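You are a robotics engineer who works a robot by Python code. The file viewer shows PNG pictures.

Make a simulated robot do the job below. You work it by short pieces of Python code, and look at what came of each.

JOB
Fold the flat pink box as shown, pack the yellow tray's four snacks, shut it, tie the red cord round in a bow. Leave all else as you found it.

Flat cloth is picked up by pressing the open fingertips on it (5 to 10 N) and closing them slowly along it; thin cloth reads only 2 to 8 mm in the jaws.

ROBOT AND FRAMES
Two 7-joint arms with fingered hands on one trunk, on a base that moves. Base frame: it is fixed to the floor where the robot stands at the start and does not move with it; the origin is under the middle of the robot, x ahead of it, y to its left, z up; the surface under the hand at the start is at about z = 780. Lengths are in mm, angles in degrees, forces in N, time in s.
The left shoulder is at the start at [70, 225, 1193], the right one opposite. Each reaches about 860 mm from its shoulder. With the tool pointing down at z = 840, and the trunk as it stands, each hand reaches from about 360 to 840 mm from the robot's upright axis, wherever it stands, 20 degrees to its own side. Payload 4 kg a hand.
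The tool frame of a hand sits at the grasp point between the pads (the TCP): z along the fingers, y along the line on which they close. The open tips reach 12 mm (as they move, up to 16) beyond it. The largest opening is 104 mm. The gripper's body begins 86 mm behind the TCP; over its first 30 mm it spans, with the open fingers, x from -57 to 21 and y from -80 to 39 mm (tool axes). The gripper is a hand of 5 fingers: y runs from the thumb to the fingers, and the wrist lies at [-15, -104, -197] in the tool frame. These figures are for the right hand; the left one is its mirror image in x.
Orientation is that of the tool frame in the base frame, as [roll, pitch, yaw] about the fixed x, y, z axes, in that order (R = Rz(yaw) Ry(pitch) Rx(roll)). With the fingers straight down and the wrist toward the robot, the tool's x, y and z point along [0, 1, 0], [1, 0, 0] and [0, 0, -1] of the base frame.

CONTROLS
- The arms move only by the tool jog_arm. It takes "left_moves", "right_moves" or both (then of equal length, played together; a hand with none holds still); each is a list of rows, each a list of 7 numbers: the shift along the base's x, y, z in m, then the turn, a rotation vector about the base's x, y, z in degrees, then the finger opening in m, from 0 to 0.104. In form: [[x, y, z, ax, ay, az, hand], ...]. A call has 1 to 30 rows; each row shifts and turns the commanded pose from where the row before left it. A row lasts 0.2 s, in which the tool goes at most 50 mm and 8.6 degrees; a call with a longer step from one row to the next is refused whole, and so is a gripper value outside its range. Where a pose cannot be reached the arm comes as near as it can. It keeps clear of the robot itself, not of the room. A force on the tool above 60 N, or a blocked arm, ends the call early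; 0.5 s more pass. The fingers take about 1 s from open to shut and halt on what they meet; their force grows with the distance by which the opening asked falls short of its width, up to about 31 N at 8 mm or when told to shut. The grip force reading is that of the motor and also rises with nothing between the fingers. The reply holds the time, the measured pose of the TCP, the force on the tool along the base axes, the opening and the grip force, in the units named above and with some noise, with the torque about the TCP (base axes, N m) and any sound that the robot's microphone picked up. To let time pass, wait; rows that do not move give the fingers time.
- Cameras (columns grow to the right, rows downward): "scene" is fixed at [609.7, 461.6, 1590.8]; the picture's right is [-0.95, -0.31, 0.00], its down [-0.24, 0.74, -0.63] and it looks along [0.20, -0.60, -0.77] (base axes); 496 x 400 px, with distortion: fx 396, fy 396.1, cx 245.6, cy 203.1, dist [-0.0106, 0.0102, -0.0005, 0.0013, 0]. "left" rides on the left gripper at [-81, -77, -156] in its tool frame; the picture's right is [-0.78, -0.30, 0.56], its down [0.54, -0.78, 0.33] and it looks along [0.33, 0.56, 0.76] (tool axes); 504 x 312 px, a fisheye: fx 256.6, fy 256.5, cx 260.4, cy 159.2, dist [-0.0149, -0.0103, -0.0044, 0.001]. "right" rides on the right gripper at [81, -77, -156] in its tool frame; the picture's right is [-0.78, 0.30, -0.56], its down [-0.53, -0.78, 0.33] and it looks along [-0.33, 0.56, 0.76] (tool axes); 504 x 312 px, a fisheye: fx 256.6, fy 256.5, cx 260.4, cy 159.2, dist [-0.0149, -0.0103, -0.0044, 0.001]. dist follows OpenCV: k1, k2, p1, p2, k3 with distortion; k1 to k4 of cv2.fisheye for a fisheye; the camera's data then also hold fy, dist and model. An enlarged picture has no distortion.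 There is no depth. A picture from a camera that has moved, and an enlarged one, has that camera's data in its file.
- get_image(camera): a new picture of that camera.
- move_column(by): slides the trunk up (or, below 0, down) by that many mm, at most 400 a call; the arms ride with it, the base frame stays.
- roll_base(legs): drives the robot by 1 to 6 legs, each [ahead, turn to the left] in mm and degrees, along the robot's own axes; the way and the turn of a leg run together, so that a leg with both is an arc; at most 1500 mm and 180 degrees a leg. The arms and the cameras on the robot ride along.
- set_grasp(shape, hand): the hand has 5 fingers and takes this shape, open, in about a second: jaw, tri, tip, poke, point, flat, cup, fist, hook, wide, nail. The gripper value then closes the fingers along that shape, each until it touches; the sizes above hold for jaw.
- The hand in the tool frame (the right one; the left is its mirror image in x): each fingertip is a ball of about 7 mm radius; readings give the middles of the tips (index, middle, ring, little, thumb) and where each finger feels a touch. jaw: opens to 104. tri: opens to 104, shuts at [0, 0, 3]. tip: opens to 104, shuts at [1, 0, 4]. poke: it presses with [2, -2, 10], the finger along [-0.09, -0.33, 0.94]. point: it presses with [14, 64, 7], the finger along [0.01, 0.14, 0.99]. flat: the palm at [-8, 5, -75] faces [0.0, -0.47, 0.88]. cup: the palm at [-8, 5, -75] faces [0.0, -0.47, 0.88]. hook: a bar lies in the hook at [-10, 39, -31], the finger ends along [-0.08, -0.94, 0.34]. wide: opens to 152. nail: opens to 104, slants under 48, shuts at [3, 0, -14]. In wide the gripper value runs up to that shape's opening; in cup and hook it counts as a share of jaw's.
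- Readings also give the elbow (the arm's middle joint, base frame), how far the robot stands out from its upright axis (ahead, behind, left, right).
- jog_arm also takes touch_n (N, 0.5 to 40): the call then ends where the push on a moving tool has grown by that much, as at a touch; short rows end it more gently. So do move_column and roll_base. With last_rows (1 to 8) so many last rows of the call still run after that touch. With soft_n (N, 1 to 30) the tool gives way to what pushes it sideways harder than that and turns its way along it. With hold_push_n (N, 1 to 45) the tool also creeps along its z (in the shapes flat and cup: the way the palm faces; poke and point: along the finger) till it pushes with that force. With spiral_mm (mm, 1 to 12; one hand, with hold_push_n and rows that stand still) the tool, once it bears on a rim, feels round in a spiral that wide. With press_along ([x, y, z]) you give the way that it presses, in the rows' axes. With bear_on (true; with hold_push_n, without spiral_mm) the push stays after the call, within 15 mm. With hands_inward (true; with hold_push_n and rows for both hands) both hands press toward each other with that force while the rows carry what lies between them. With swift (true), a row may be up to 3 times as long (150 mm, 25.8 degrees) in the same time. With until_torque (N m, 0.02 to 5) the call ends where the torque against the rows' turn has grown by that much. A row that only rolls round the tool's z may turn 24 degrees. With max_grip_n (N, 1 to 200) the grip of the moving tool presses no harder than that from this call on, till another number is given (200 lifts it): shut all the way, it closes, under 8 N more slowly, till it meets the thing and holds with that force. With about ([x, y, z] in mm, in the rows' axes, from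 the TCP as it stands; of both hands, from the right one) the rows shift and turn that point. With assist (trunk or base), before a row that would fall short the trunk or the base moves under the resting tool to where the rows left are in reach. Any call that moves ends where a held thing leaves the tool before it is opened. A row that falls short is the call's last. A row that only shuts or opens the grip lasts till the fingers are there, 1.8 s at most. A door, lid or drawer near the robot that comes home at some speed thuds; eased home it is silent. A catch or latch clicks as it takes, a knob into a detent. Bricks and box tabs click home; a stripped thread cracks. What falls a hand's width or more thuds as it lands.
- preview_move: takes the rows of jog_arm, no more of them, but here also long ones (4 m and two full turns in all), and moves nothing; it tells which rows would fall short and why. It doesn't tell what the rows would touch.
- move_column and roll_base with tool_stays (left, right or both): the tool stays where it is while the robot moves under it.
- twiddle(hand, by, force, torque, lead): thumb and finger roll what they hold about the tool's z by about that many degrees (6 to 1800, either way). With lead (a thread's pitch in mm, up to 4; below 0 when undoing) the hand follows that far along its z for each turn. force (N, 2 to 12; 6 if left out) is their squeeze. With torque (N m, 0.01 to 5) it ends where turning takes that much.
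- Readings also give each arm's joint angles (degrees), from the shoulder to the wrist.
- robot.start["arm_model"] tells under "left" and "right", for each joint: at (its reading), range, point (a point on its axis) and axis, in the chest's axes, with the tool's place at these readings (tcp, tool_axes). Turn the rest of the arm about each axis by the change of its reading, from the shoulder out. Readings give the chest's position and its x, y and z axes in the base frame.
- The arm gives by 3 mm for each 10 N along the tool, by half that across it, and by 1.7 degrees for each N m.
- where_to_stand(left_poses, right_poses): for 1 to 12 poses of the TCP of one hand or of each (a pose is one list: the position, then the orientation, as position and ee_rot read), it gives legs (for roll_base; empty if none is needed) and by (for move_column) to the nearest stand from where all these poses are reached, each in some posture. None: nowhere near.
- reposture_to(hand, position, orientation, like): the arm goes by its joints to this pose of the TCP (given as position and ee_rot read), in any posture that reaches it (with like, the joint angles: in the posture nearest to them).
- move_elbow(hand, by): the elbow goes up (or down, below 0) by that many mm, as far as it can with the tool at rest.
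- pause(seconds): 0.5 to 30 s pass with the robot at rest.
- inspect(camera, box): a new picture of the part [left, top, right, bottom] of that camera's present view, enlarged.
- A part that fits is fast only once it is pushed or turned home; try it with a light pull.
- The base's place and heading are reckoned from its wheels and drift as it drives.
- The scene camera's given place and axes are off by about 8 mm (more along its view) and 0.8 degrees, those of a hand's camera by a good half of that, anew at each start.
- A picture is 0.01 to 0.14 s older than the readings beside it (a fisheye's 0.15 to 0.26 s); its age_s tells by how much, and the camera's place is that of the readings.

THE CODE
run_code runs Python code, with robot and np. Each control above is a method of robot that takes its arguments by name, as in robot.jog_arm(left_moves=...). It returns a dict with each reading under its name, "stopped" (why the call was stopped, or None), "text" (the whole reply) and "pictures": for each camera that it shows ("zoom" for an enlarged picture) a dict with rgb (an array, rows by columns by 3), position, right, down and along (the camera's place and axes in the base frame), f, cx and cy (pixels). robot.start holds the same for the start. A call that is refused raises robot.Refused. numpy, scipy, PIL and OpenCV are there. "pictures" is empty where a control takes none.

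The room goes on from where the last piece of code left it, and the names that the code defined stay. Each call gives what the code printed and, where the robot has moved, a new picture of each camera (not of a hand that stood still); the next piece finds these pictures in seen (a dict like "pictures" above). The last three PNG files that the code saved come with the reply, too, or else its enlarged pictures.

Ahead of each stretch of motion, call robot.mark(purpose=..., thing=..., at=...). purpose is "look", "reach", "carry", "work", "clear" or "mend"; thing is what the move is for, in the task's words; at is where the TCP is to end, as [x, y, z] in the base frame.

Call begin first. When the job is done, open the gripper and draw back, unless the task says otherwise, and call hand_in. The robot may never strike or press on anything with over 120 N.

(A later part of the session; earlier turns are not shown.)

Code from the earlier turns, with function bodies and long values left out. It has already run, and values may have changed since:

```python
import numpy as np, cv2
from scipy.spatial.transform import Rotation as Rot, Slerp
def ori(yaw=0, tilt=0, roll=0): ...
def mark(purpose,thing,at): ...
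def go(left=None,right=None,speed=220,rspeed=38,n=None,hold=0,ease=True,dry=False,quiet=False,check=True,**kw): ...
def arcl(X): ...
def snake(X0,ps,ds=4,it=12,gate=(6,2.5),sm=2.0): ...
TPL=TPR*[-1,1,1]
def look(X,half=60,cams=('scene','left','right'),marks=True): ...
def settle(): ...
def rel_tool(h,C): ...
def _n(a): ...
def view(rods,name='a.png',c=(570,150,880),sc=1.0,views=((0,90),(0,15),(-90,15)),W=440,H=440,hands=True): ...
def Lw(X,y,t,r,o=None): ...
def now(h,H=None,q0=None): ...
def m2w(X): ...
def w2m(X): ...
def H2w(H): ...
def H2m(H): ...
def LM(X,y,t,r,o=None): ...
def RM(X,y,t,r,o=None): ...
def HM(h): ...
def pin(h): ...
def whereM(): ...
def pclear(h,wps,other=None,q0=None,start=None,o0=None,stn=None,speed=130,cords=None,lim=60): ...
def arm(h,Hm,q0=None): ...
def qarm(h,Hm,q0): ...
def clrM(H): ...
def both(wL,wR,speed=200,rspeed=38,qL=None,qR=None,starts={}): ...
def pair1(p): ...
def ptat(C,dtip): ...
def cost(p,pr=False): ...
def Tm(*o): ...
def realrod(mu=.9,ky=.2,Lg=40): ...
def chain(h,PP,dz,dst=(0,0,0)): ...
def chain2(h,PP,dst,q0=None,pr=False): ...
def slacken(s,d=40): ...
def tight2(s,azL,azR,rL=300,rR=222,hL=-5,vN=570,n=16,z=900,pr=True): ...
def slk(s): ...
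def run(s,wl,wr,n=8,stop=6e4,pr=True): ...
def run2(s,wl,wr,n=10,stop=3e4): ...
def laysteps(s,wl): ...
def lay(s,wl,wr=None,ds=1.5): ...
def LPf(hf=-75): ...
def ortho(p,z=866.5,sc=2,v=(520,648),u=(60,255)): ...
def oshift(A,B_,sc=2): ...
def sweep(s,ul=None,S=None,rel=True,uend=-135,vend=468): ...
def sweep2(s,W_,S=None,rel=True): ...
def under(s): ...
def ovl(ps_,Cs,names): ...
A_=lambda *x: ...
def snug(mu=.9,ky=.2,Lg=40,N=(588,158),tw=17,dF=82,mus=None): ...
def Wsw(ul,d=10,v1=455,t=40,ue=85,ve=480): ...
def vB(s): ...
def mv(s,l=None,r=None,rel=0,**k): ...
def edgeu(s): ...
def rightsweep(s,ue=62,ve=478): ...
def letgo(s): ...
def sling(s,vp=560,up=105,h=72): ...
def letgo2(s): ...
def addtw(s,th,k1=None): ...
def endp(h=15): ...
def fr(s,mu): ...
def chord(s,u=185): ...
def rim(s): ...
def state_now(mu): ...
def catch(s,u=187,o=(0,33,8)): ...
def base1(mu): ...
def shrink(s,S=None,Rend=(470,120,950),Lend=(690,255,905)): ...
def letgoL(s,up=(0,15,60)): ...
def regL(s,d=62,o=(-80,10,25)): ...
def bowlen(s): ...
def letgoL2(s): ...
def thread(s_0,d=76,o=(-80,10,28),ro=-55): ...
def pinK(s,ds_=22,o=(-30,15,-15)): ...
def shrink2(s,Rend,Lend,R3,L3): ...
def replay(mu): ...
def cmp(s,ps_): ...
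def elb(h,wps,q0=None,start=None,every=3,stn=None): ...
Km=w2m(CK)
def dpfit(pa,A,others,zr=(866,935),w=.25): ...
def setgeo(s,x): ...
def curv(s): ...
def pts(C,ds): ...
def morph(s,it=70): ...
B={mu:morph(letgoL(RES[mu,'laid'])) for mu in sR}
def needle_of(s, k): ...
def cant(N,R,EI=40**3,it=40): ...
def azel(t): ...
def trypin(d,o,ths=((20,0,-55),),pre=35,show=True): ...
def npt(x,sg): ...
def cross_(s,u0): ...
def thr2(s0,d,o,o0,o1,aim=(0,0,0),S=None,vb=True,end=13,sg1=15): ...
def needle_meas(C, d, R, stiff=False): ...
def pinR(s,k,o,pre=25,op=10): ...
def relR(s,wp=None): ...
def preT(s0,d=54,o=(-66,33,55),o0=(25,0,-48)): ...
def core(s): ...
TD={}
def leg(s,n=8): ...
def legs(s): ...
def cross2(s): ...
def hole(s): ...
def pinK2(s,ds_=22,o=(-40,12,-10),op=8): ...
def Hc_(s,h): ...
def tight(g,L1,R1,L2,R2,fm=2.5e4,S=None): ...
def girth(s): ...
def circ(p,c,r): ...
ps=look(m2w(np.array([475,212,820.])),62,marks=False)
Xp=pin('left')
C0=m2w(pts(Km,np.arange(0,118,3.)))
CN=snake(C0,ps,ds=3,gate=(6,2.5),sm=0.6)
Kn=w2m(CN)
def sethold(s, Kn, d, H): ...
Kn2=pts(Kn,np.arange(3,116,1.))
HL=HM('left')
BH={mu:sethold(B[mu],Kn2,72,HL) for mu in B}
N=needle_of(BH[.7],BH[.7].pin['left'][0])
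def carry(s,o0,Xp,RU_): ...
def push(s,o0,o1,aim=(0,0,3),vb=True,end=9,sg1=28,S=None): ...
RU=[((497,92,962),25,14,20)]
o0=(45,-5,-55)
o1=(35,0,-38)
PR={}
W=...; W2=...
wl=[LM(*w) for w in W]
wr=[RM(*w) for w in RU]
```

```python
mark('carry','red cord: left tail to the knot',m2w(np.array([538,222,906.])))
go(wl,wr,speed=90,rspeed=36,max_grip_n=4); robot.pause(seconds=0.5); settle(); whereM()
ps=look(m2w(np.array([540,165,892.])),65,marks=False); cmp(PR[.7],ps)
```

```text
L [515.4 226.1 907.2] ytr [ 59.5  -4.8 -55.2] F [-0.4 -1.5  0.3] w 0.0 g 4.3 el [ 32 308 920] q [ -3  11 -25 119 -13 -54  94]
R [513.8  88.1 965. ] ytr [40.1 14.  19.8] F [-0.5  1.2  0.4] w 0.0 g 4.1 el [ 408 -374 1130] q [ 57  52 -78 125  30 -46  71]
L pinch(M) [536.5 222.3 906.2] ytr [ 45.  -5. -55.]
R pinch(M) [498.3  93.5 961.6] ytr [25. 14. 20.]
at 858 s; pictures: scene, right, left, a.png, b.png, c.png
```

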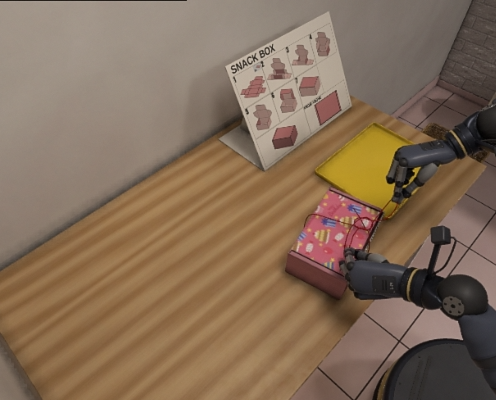

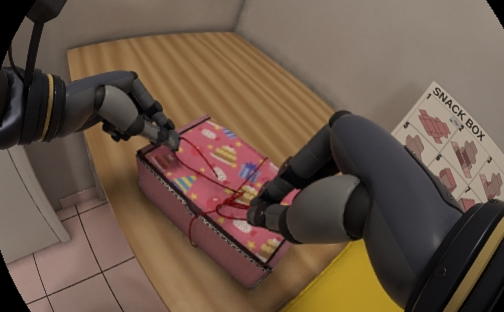

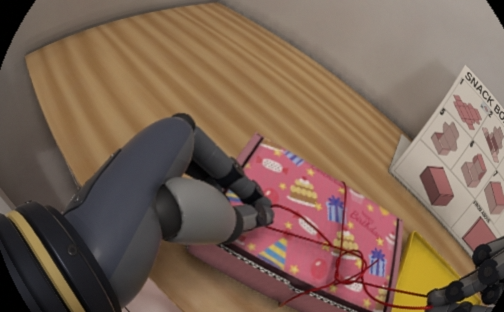

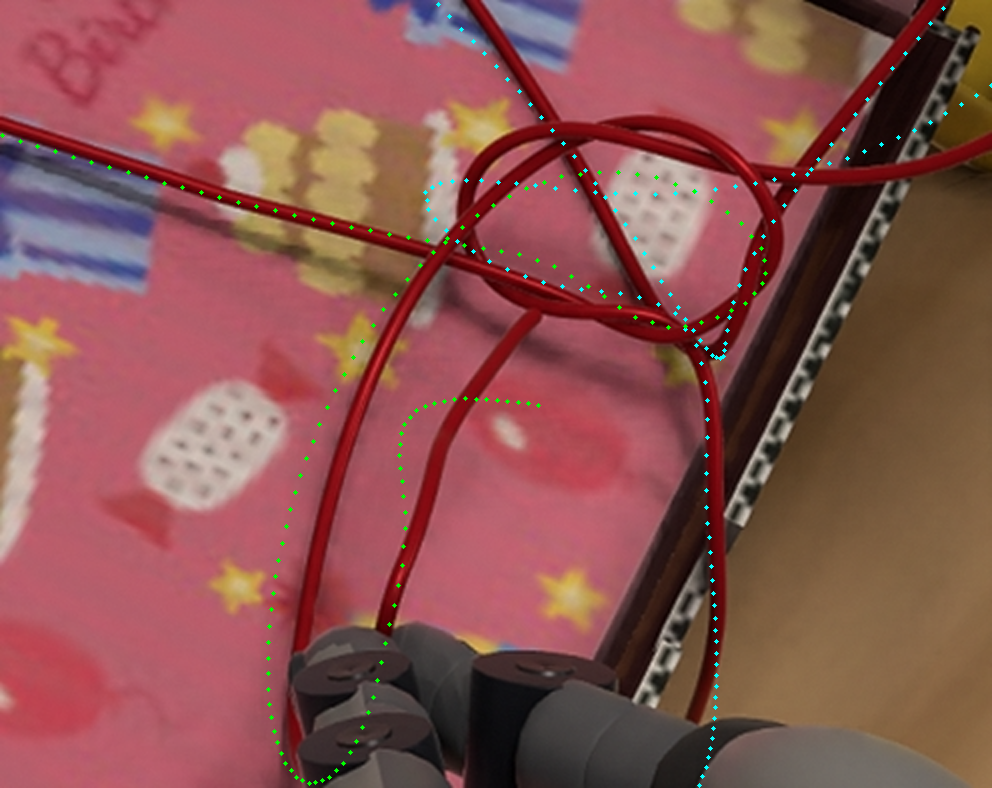

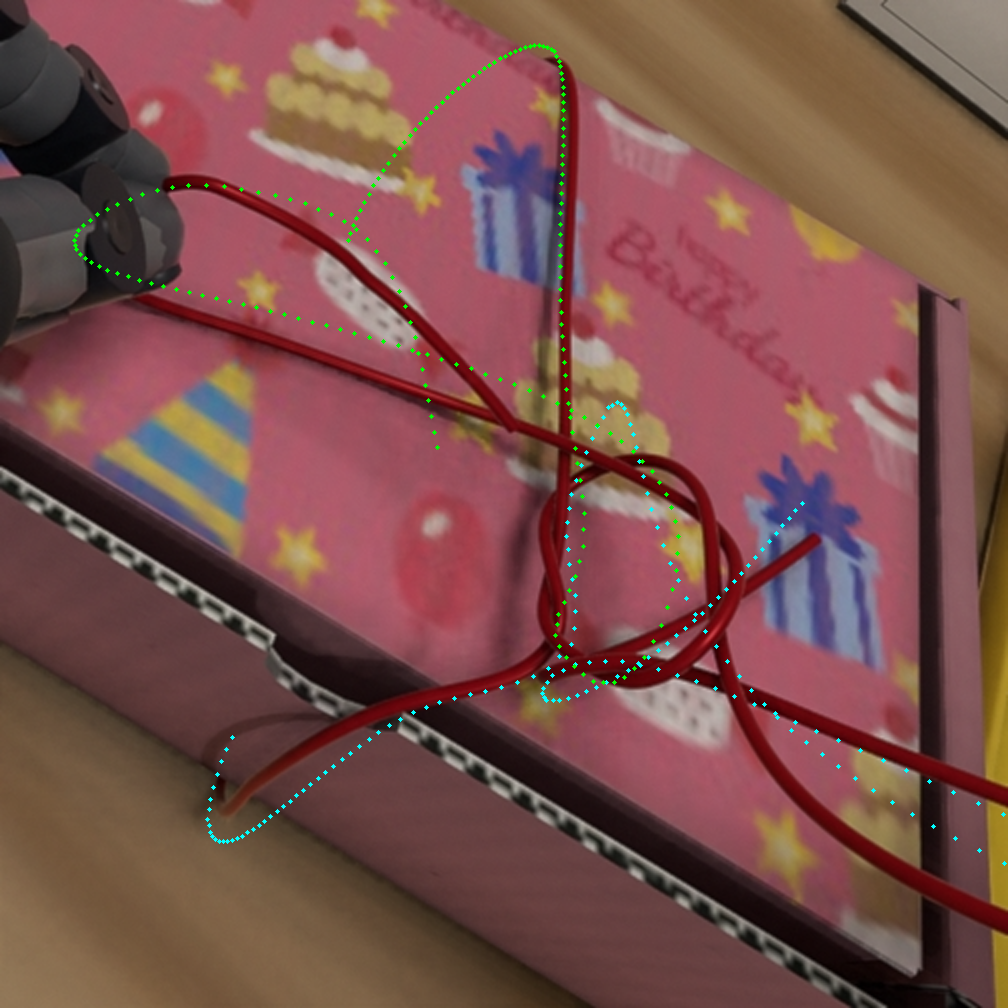

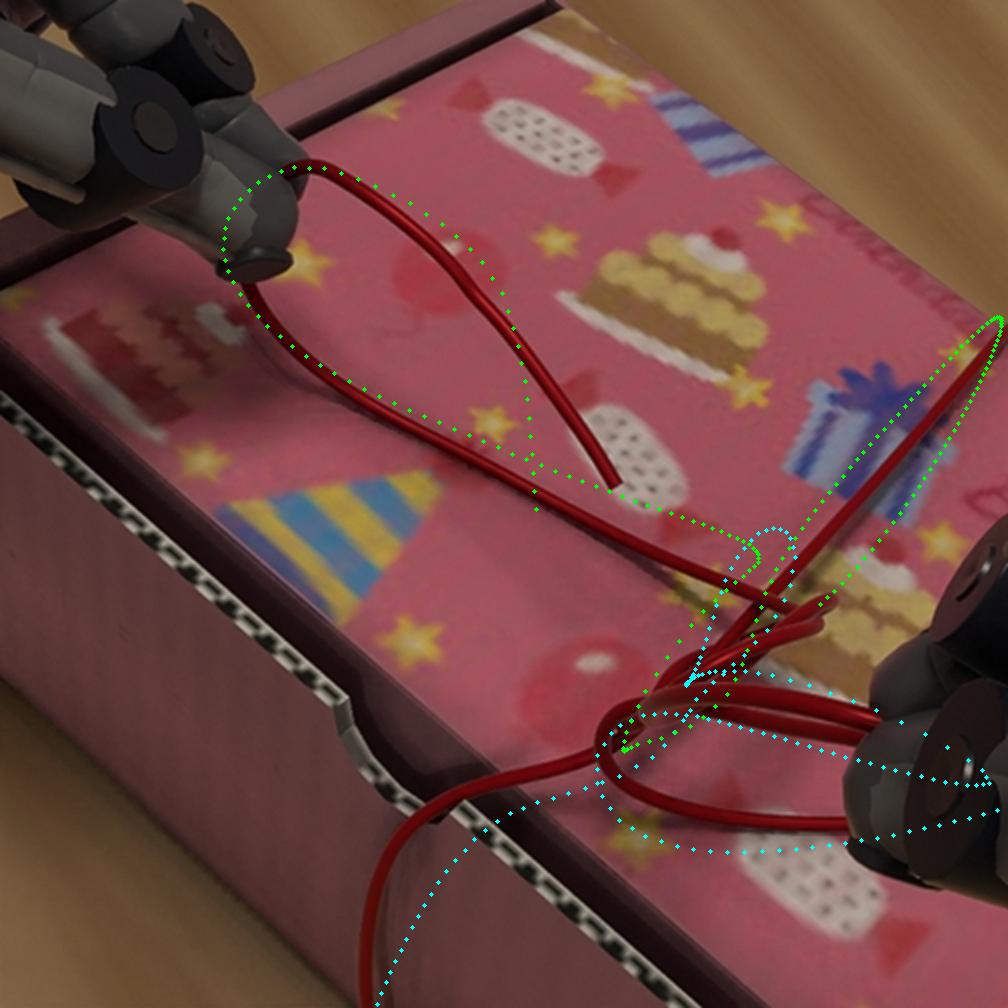

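```python
pa,pb,pc=ps
T_=Tm((pa,541,314),(pb,514,429),(pc,617,487))
Xp=m2w(HM('left')[0]+HM('left')[1]@TPL)
Na=[(541,314),(490,370),(447,432),(415,540),(385,630)]
Nb=[(514,429),(430,335),(345,255),(250,205),(200,182),(168,185)]
Nc=[(617,487),(530,365),(450,265),(380,200),(320,166),(290,168)]
Nx=dpfit(pa,Na,[(pb,Nb),(pc,Nc)],zr=(880,935),w=.1); Nx=snake(np.r_[[T_],Nx[1:],[Xp]],ps,ds=3,gate=(3,2),sm=.6)
Nm=w2m(Nx)
for s_ in range(0,76,6): print(s_,pts(Nm,[s_])[0].round(1),azel(pts(Nm,[s_])[0]-pts(Nm,[s_+6])[0]))
Ka=[(200,185),(450,258),(560,298),(620,325),(680,335),(730,315),(765,275),(775,225),(740,165),(690,130),(630,120),(570,140),(500,190),(440,255),(380,360),(330,500),(305,650)]
Kb=[(568,330),(565,480),(555,560),(545,610),(565,655),(630,680),(690,660),(725,610),(737,570),(700,510),(620,462),(510,420),(330,360),(140,298)]
Kc=[(930,410),(770,590),(700,670),(650,715),(625,740),(640,710),(700,665),(780,635),(820,620),(790,603),(620,535),(450,445),(320,370),(250,290)]
Fa=[(715,450),(708,380),(680,330),(620,313),(560,308),(510,292),(475,255),(465,205),(490,155),(550,130),(620,135),(700,155),(780,175),(870,178),(992,140)]
Fb=[(380,710),(500,675),(550,645),(560,600),(547,530),(565,490),(610,467),(660,462),(695,490),(712,560),(722,650),(750,735),(820,820),(1000,920)]
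Fc=[(430,815),(500,780),(590,757),(660,700),(740,660),(800,625),(830,602),(800,610),(730,650),(690,685),(720,692),(800,700),(880,722)]
Kx=dpfit(pa,Ka,[(pb,Kb),(pc,Kc)]); Fx=dpfit(pa,Fa,[(pb,Fb),(pc,Fc)])
for n_,X in(('K',Kx),('F',Fx)): print(n_,w2m(X)[::2].round().astype(int).tolist())
ovl(ps,[Fx,Kx,Nx],['a.png','b.png','c.png'])
```

```text
[541. 156. 901.] [0.4 0.4 0.7]
len 74 seen [24 25 24] of 26 rms [0.12 0.2  0.21]
0 [541.8 156.5 900.5] [ -6. -23.]
6 [542.3 162.1 902.8] [ -5. -21.]
12 [542.8 167.6 905. ] [ -4. -19.]
18 [543.1 173.3 907. ] [ -4. -18.]
24 [543.5 179.  908.8] [ -1. -17.]
30 [543.6 184.7 910.6] [  2. -19.]
36 [543.4 190.4 912.5] [  6. -19.]
42 [542.8 196.  914.4] [ 10. -14.]
48 [541.8 201.8 915.8] [ 7. -6.]
54 [541.1 207.7 916.4] [ 4. 11.]
60 [540.7 213.5 915.3] [ 8. 41.]
66 [540.  218.  911.5] [24. 60.]
72 [538.8 220.7 906.3] [34. 66.]
K [[589, 140, 876], [583, 138, 875], [576, 139, 876], [570, 138, 878], [563, 137, 878], [557, 137, 879], [551, 136, 880], [544, 135, 880], [538, 135, 879], [532, 135, 880], [526, 135, 882], [521, 134, 887], [519, 132, 894], [519, 131, 902], [522, 128, 907], [528, 126, 909], [534, 124, 908], [540, 123, 905], [545, 124, 900], [549, 126, 895], [553, 130, 891], [555, 134, 886], [557, 139, 882], [558, 144, 878], [558, 150, 875], [558, 157, 873], [557, 163, 871], [556, 170, 870], [555, 178, 869], [553, 186, 869], [551, 193, 869]]
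F [[515, 144, 874], [518, 139, 878], [522, 136, 881], [528, 135, 884], [534, 135, 881], [540, 135, 878], [547, 135, 876], [553, 133, 877], [557, 130, 882], [557, 127, 889], [553, 125, 896], [548, 125, 900], [541, 125, 902], [535, 125, 905], [529, 126, 907], [523, 126, 910], [517, 127, 912], [511, 126, 916], [506, 125, 920], [502, 124, 926]]
at 858 s; pictures: a.png, b.png, c.png
```

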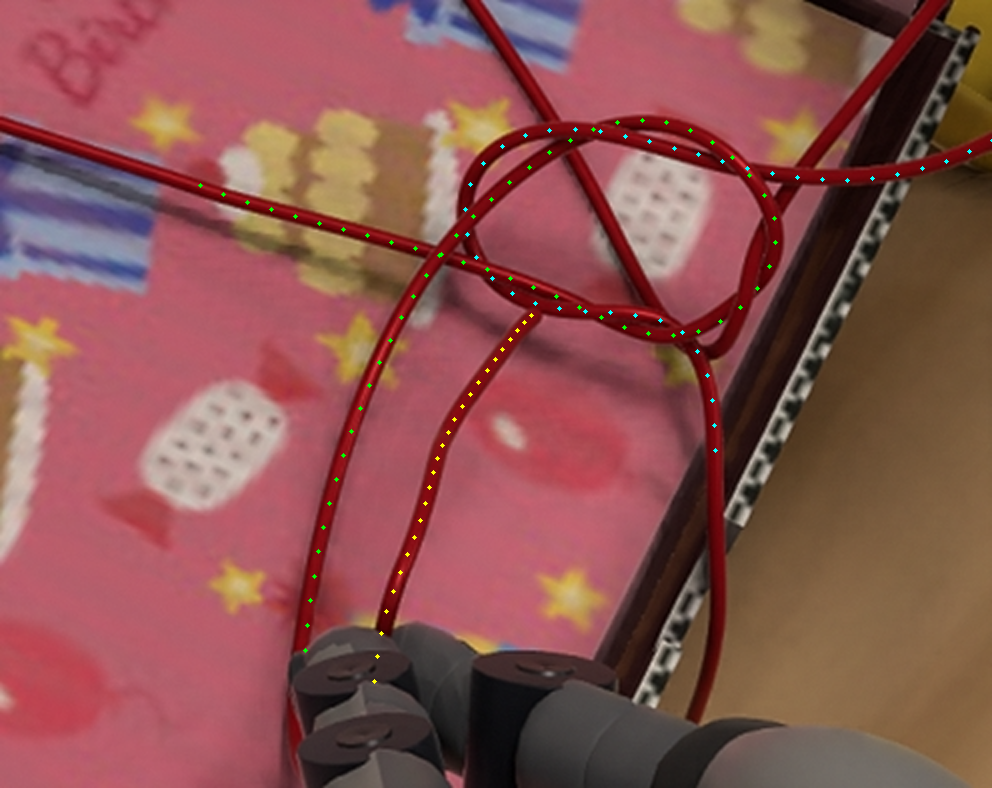

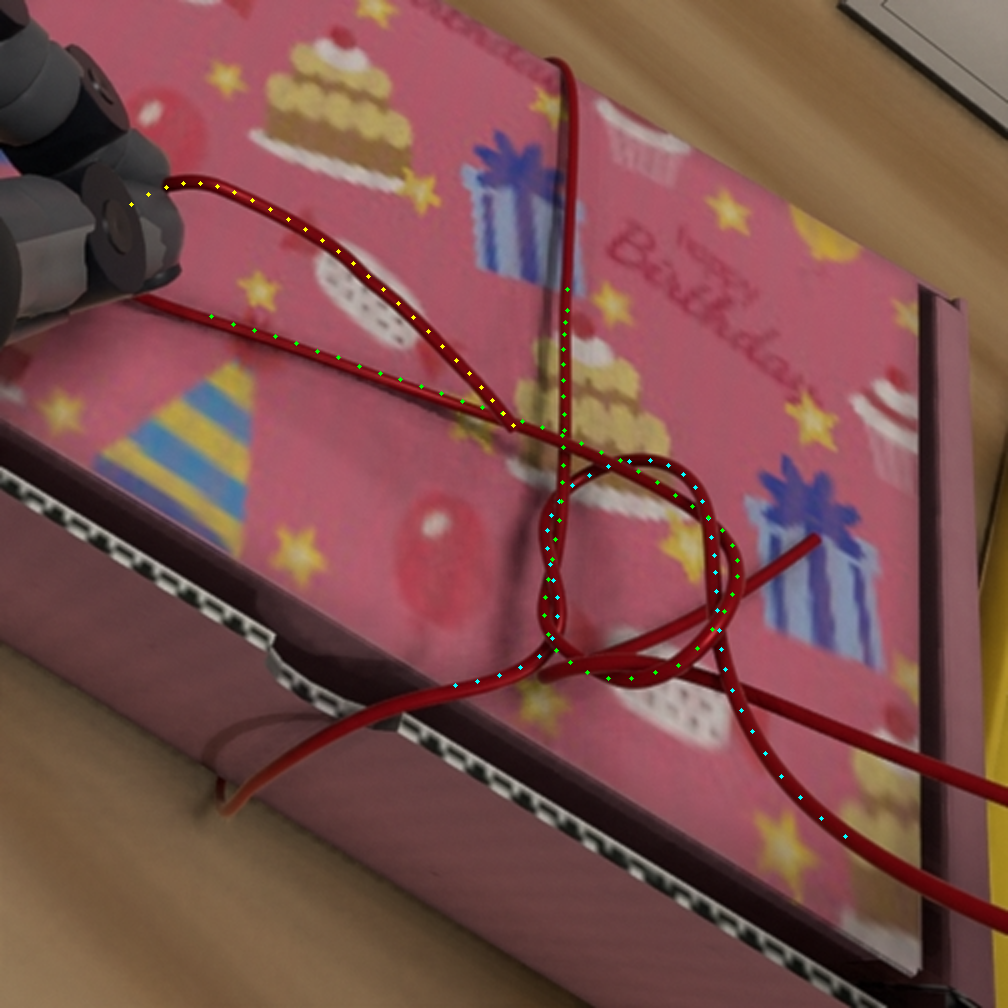

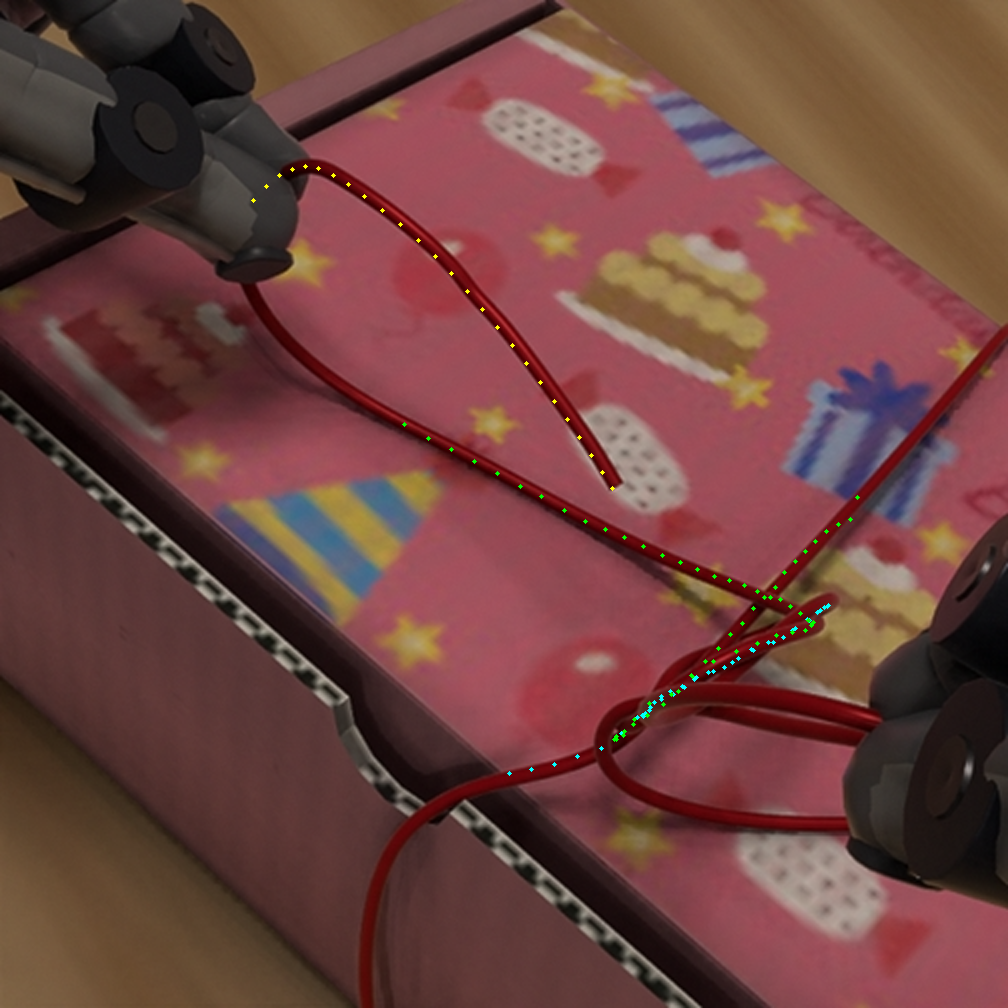

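```python
def needle_cal(C,H,EI=40**3):
    P,R,_=H; X=P+R@TPL; C=np.r_[C[_n(C-X)>5],[X]]; d=arcl(C)[-1]; C=np.r_[C,[X+(X-C[-2])/_n(X-C[-2])*4]]
    n=int(round((d+3)/6)); Pt=pts(C,np.linspace(d+3,0,n+1)); e=np.diff(Pt,axis=0); l=_n(e); t=e/l[:,None]
    m=np.cross(t[0],[.3,.8,.5]); m/=_n(m); Q=[np.stack([m,np.cross(t[0],m),t[0]],1)]
    for k in range(1,n): m=m-(m@t[k])/(1+t[k-1]@t[k])*(t[k-1]+t[k]); Q.append(np.stack([m,np.cross(t[k],m),t[k]],1))
    Q=np.array(Q); w=Rot.from_matrix(Q[:-1].transpose(0,2,1)@Q[1:]).as_rotvec(); x=Pt
    mid=(x[1:]+x[:-1])/2*l[:,None]; cm=np.cumsum(mid[::-1],0)[::-1]; cl=np.cumsum(l[::-1])[::-1]; Mo=np.cross(cm[1:]-cl[1:,None]*x[1:-1],[0,0,-1.]); el=np.einsum('kij,ki->kj',(Q[:-1]+Q[1:])/2,Mo)*6/EI
    return dict(Q=R.T@Q[0],w0=w-el,l=l)
HL=HM('left'); N=needle_cal(Nm,HL); Ln=N['l'].sum()-3; print(Ln,N['Q'][:,2].round(2),np.degrees(_n(N['w0'])).round())
Hh=np.array([537,130,893.5]); W2=[]
for sg,oo in [(-12,(45,-5,-55)),(4,(45,-5,-55)),(22,(45,-5,-54)),(36,(44,-4,-50)),(50,(42,-3,-44)),(Ln-10,(40,-2,-37))]:
    x=cant(N,ori(*oo)); p,t=npt(x,sg); Xp=Hh-p; W2.append((Xp,*oo)); c_=clrM({'left':Lw(Xp,*oo,0),'right':HM('right')})
    print('%.0f'%sg,Xp.round(),azel(t),'tip',(Xp+x[-1]).round(),azel(x[-1]-x[-3]),c_['lbox'],c_['hh'],c_['ff'])
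```

```text
73.55173982479 [-0.97  0.    0.26] [17. 18. 19.  8.  2.  4.  5.  5.  2.  1.  2.  2.]
-12 [532. 207. 903.] [ -5. -22.] tip [538. 141. 898.] [ -5. -22.] (20.9, 'little') (115.0, 'thumb/index') (106.8, 'thumb/index')
4 [531. 192. 897.] [ -5. -22.] tip [537. 126. 892.] [ -5. -22.] (15.7, 'little') (101.9, 'thumb/index') (96.1, 'thumb/index')
22 [529. 175. 892.] [ -2. -18.] tip [536. 110. 886.] [ -5. -22.] (12.6, 'little') (86.6, 'thumb/index') (82.9, 'thumb/index')
36 [529. 162. 890.] [  6. -22.] tip [536.  97. 880.] [ -4. -25.] (14.9, 'little') (71.8, 'thumb/index') (69.4, 'thumb/index')
50 [530. 150. 887.] [ 10. -16.] tip [539.  85. 872.] [ -3. -28.] (14.2, 'thumb') (55.8, 'thumb/index') (55.4, 'thumb/index')
64 [532. 138. 889.] [20. 23.] tip [541.  74. 868.] [ -4. -32.] (16.2, 'thumb') (34.5, 'cam/thumb') (37.8, 'thumb/index')
at 858 s; pictures: none, as the robot has not moved
```

```python
wl=[LM(*w) for w in W2[:3]]
print(pclear('left',wl,other=now('right'),lim=60))
mark('work','red cord: pass the left tail back through the knot',m2w(W2[-1][0]))
go(wl,None,speed=35,rspeed=15,max_grip_n=4); settle(); whereM()
ps=look(m2w(np.array([538,135,890.])),48,marks=False)
```

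```text
({'box': (13, 'little')}, array([ -3.,   4., -30., 115., -22., -55.,  95.]), array([ 38., 270., 914.]))
L [520.7 178.  894.4] ytr [ 59.4  -4.7 -54.3] F [0.8 0.8 0.2] w 0.0 g 4.0 el [ 54 326 920] q [  2  13 -38 115 -22 -58 108]
L pinch(M) [529.7 174.3 892.5] ytr [ 45.  -5. -54.]
R pinch(M) [498.3  93.5 961.6] ytr [25. 14. 20.]
at 861 s; pictures: scene, left, a.png, b.png, c.png
```

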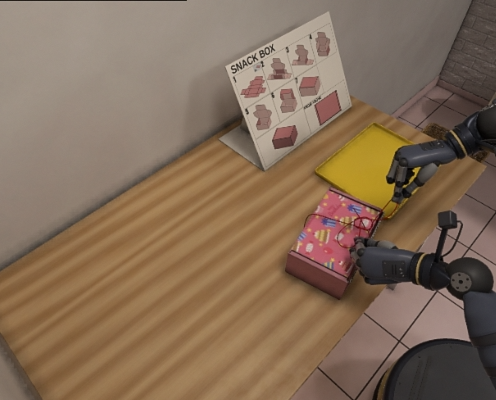

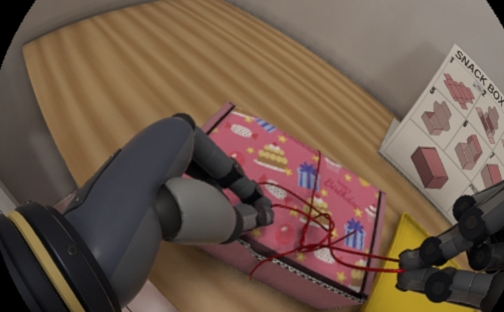

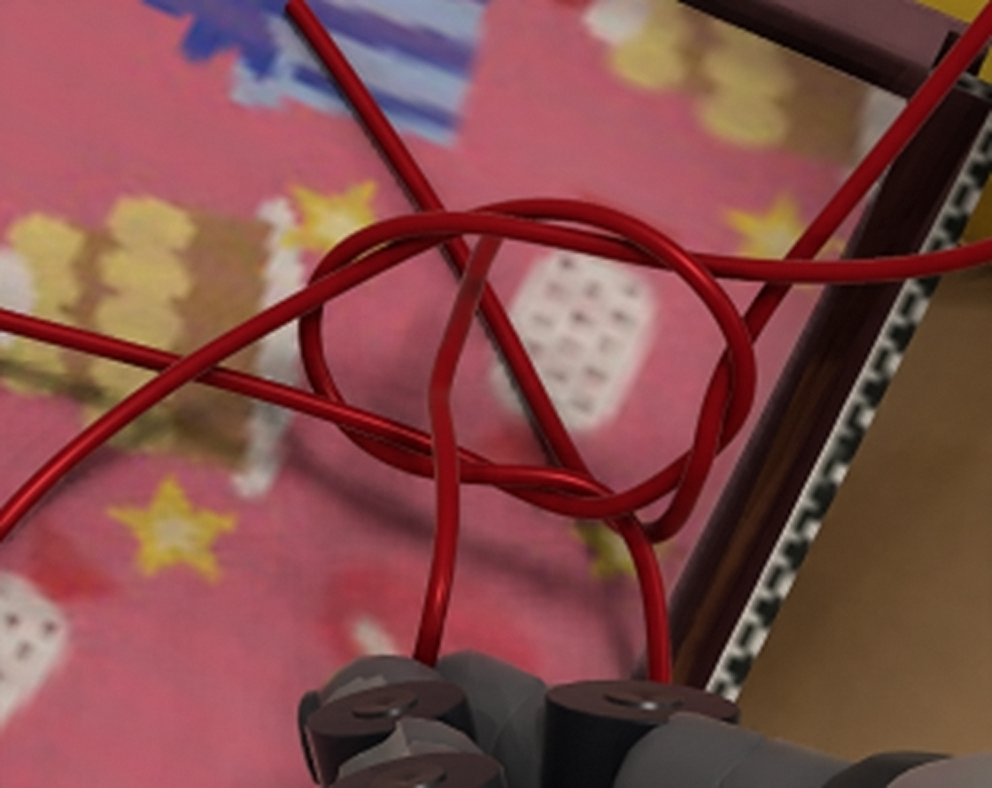

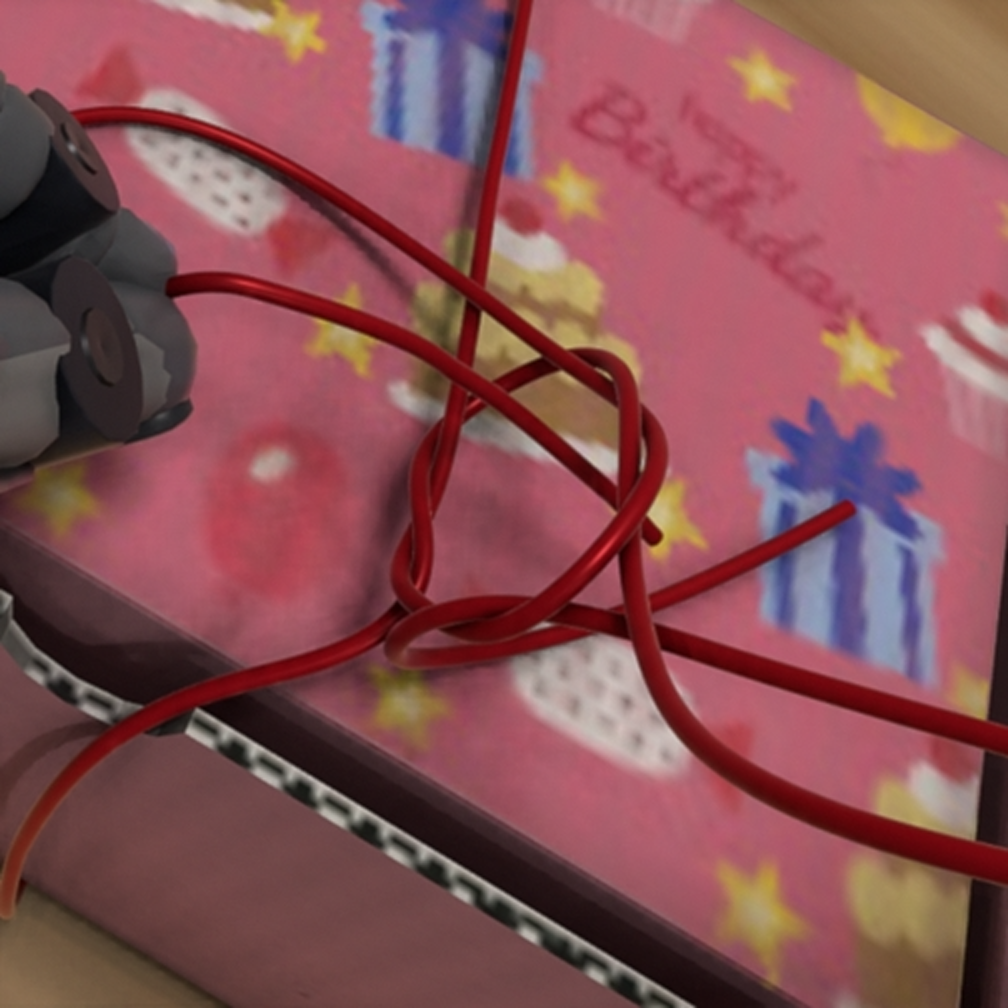

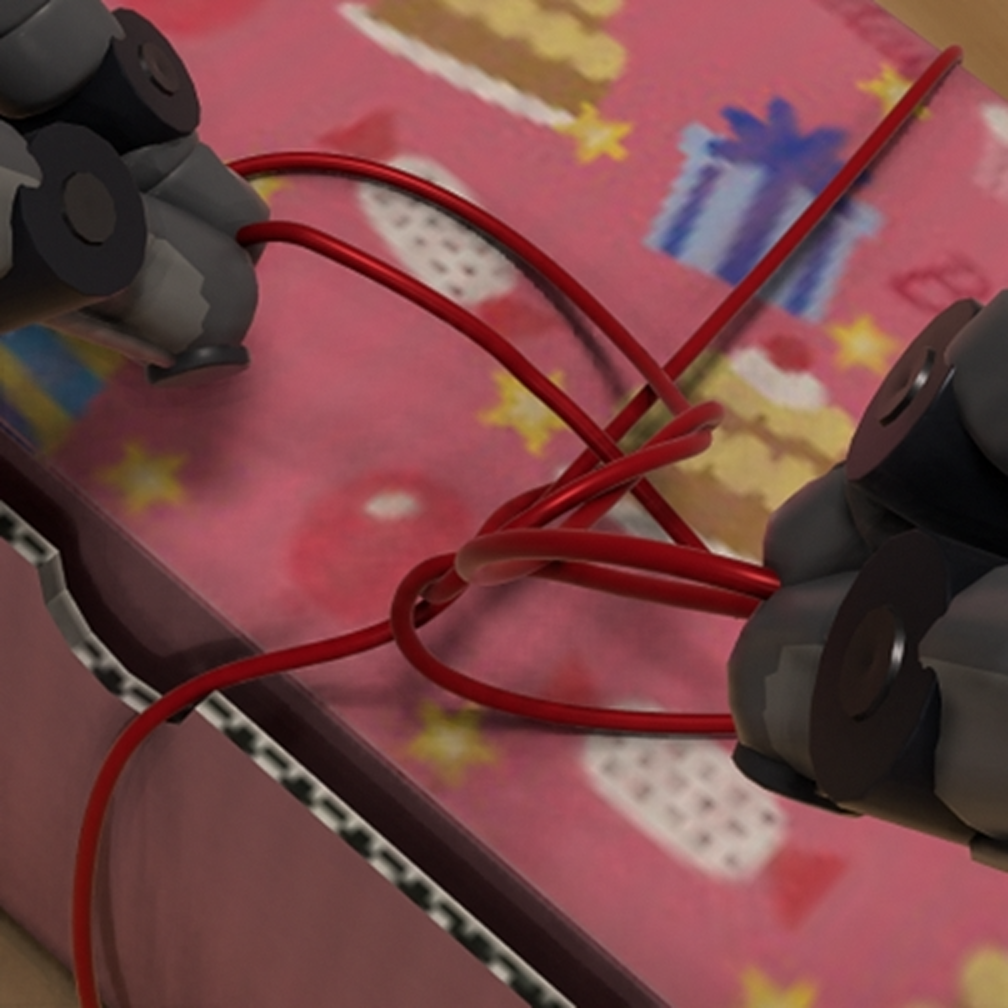

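```python
pa,pb,pc=ps
Na=[(498,215),(490,245),(465,310),(440,385),(447,470),(445,560),(425,660)]
Nb=[(656,542),(560,455),(440,358),(330,310),(230,284),(172,288)]
Nc=[(735,575),(690,537),(600,440),(490,340),(400,285),(290,232),(245,237)]
Nx=dpfit(pa,Na,[(pb,Nb),(pc,Nc)],zr=(870,925),w=.1); HL=HM('left'); Xp=m2w(HL[0]+HL[1]@TPL)
Nx=snake(np.r_[Nx,[Xp]],ps,ds=3,gate=(2.5,1.5),sm=.6); Nm=w2m(Nx)
for s_ in range(0,76,6): print(s_,pts(Nm,[s_])[0].round(1),azel(pts(Nm,[s_])[0]-pts(Nm,[s_+6])[0]))
Ka=[(0,320),(200,370),(350,415),(460,465),(540,500),(610,505),(680,470),(730,420),(742,360),(700,280),(620,220),(540,208),(450,235),(320,290),(180,370),(0,530)]
Kb=[(522,0),(478,290),(455,400),(435,500),(400,570),(420,605),(490,635),(550,600),(620,530),(655,460),(630,400),(560,355),(470,290),(300,178),(150,118),(80,118)]
Kc=[(950,55),(660,380),(560,490),(470,560),(425,598),(450,570),(520,525),(600,475),(700,440),(690,410),(600,310),(480,215),(340,160),(235,170)]
Kx=dpfit(pa,Ka,[(pb,Kb),(pc,Kc)]); print(w2m(Kx)[::3].round().astype(int).tolist())
ovl(ps,[Nx,Kx],['a.png','b.png','c.png'])
```

```text
len 72 seen [22 22 23] of 25 rms [0.15 0.28 0.25]
0 [548.  113.3 886.1] [ 23. -15.]
6 [545.7 118.6 887.6] [  8. -22.]
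12 [544.9 124.1 889.9] [  4. -21.]
18 [544.5 129.7 892. ] [  6. -19.]
24 [544.  135.3 894. ] [  9. -20.]
30 [543.1 140.9 896. ] [ 15. -21.]
36 [541.6 146.3 898.2] [ 21. -18.]
42 [539.5 151.6 900.1] [ 21. -13.]
48 [537.5 157.1 901.5] [16. -6.]
54 [535.8 162.8 902.1] [17. 14.]
60 [534.1 168.3 900.6] [23. 40.]
66 [532.3 172.5 896.8] [26. 53.]
72 [530.7 175.8 892. ] [27. 55.]
[[584, 139, 875], [577, 138, 876], [570, 136, 876], [563, 137, 878], [556, 136, 879], [550, 134, 879], [543, 135, 879], [536, 135, 879], [529, 136, 880], [523, 135, 886], [520, 133, 892], [519, 130, 900], [522, 128, 906], [528, 126, 909], [535, 124, 909], [541, 124, 906], [547, 125, 900], [552, 126, 895], [556, 129, 890], [561, 133, 886], [565, 137, 881], [568, 142, 878], [571, 147, 874], [574, 154, 872]]
at 861 s; pictures: a.png, b.png, c.png
```

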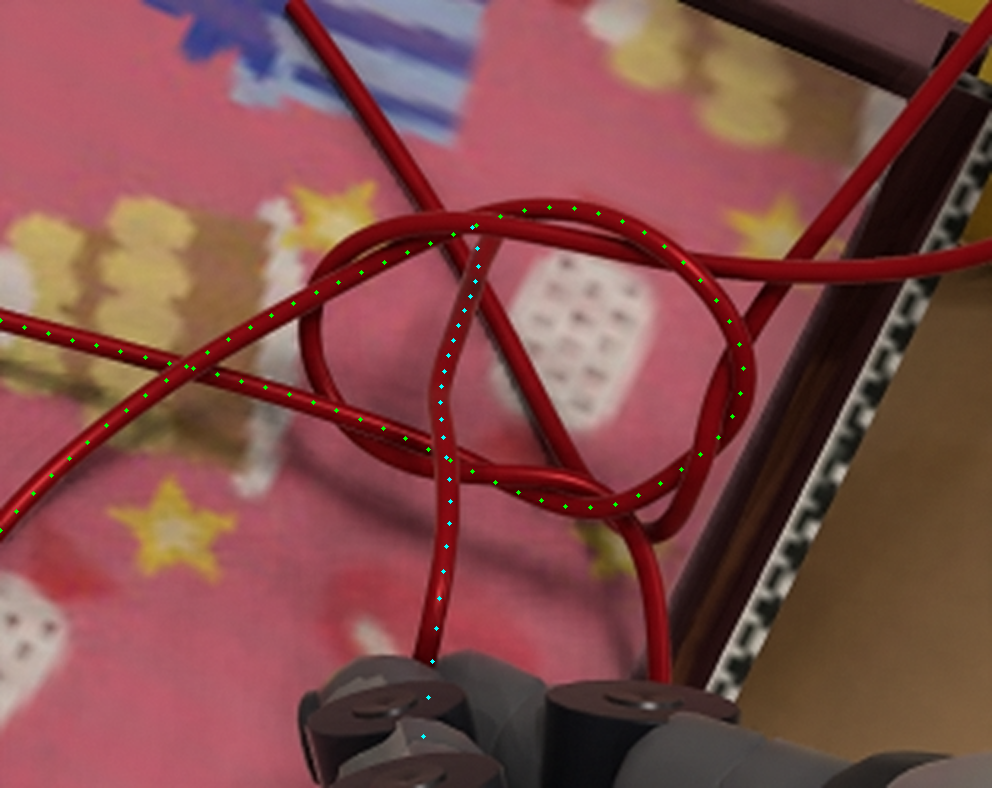

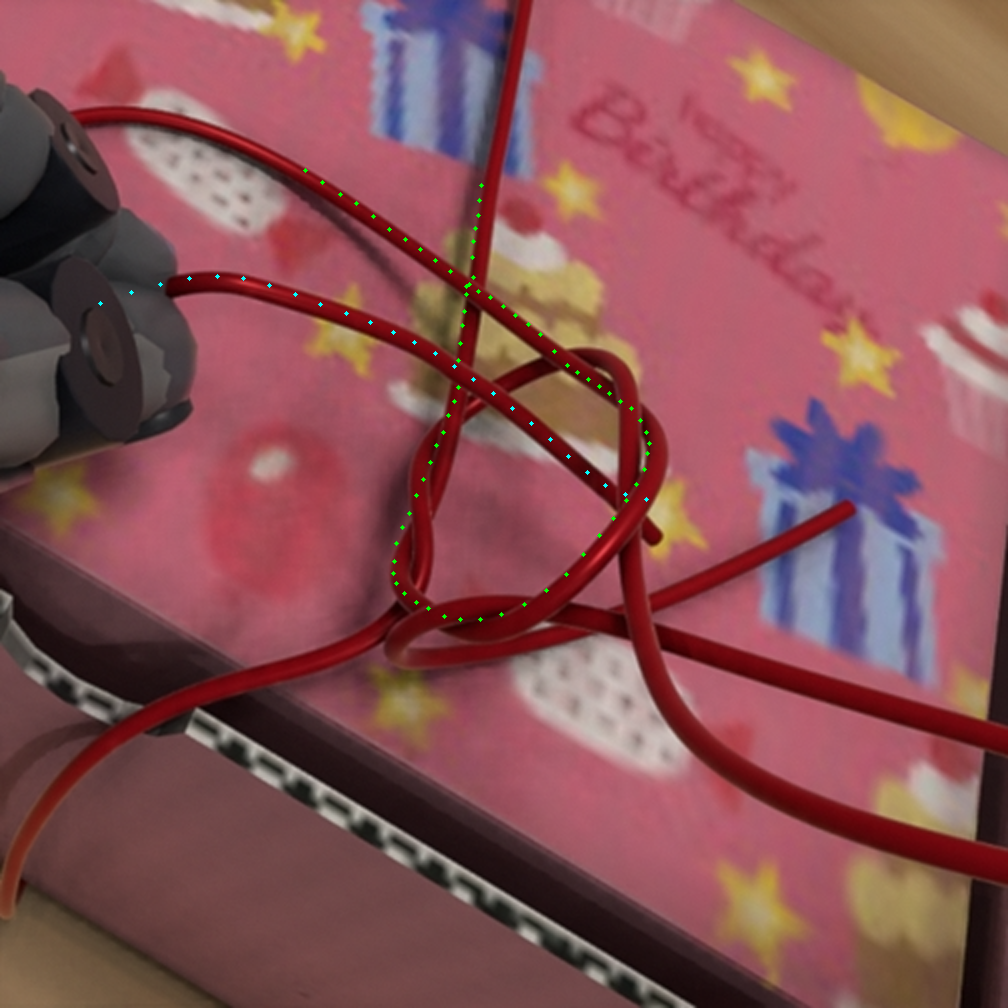

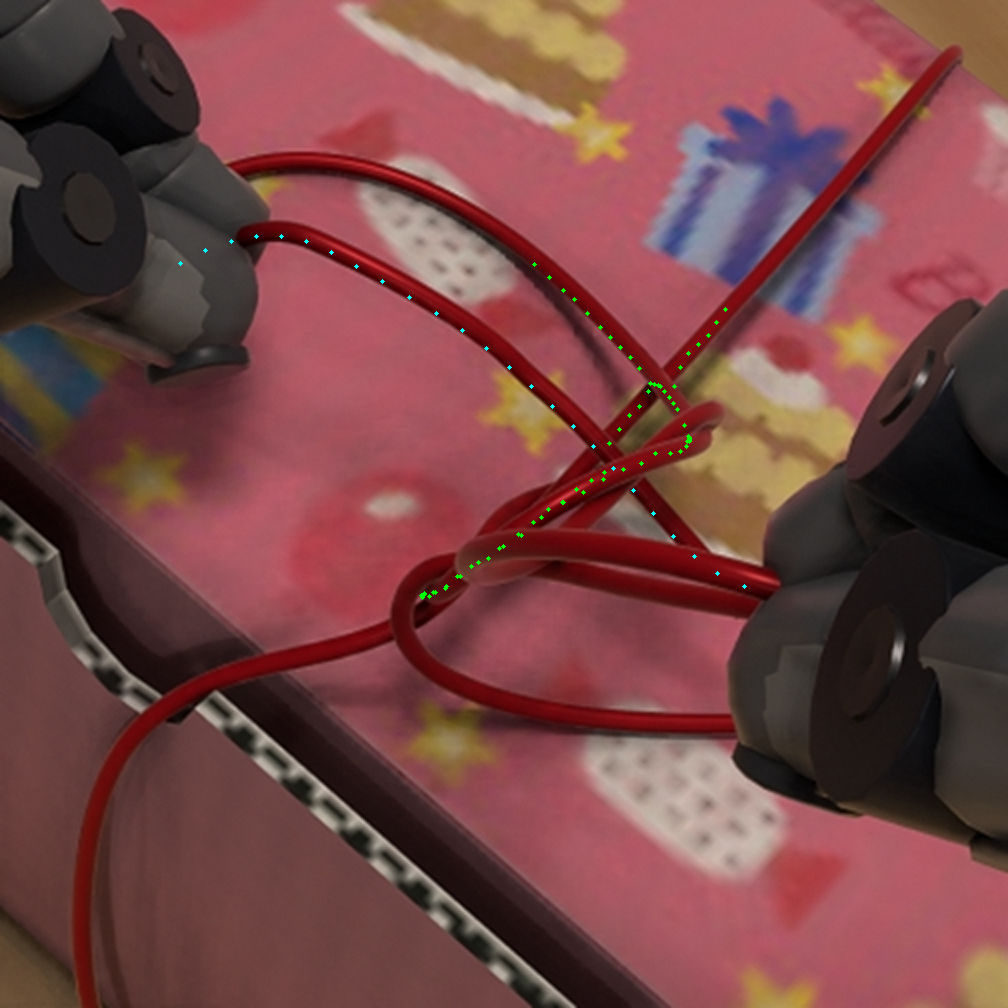

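```python
Nm2=np.r_[[Nm[3]+(Nm[2]-Nm[4])/_n(Nm[2]-Nm[4])*10],Nm[3:]]
N=needle_cal(Nm2,HL); Ln=N['l'].sum()-3; print(Ln)
Hh=np.array([540,129.5,894]); W2=[]
for sg,oo in [(34,(39,-4,-52)),(49,(31,-2,-47)),(Ln-10,(24,0,-41))]:
    x=cant(N,ori(*oo)); p,t=npt(x,sg); Xp=Hh-p; W2.append((Xp,*oo)); c_=clrM({'left':Lw(Xp,*oo,0),'right':HM('right')})
    print('%.0f'%sg,Xp.round(),azel(t),'tip',(Xp+x[-1]).round(),azel(x[-1]-x[-3]),c_['lbox'],c_['hh'],c_['ff'])
wl=[LM(*w) for w in W2]; pc_=pclear('left',wl,other=now('right'),lim=60); print(pc_)
assert pc_[0]['box'][0]>=6 and pc_[0].get('other',(99,))[0]>=25
go(wl,None,speed=30,rspeed=15,max_grip_n=4); settle(); whereM()
ps=look(m2w(np.array([545,130,888.])),62,marks=False)
```

```text
71.92768268464077
34 [530. 161. 890.] [ 11. -22.] tip [541.  98. 881.] [  3. -24.] (10.9, 'little') (75.6, 'thumb/index') (72.3, 'thumb/index')
49 [535. 149. 887.] [  8. -16.] tip [540.  86. 873.] [ -3. -27.] (12.8, 'little') (63.1, 'thumb/index') (61.7, 'thumb/index')
62 [537. 137. 888.] [ 9. 22.] tip [537.  75. 869.] [ -9. -32.] (15.1, 'thumb') (48.9, 'thumb/index') (48.7, 'thumb/index')
({'box': (11, 'little'), 'other': (48, 'thumb/index')}, array([ 16.,  16., -45., 111.,  -5., -65.,  90.]), array([123., 356., 940.]))
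L [536.8 143.9 892. ] ytr [ 38.6   0.5 -41. ] F [ 0.1  0.4 -0.2] w 0.0 g 4.1 el [123 354 940] q [ 16  16 -45 111  -6 -65  90]
L pinch(M) [535.4 136.9 889.4] ytr [ 24.   0. -41.]
R pinch(M) [498.2  93.3 961.5] ytr [25. 14. 20.]
at 863 s; pictures: scene, left, a.png, b.png, c.png
```

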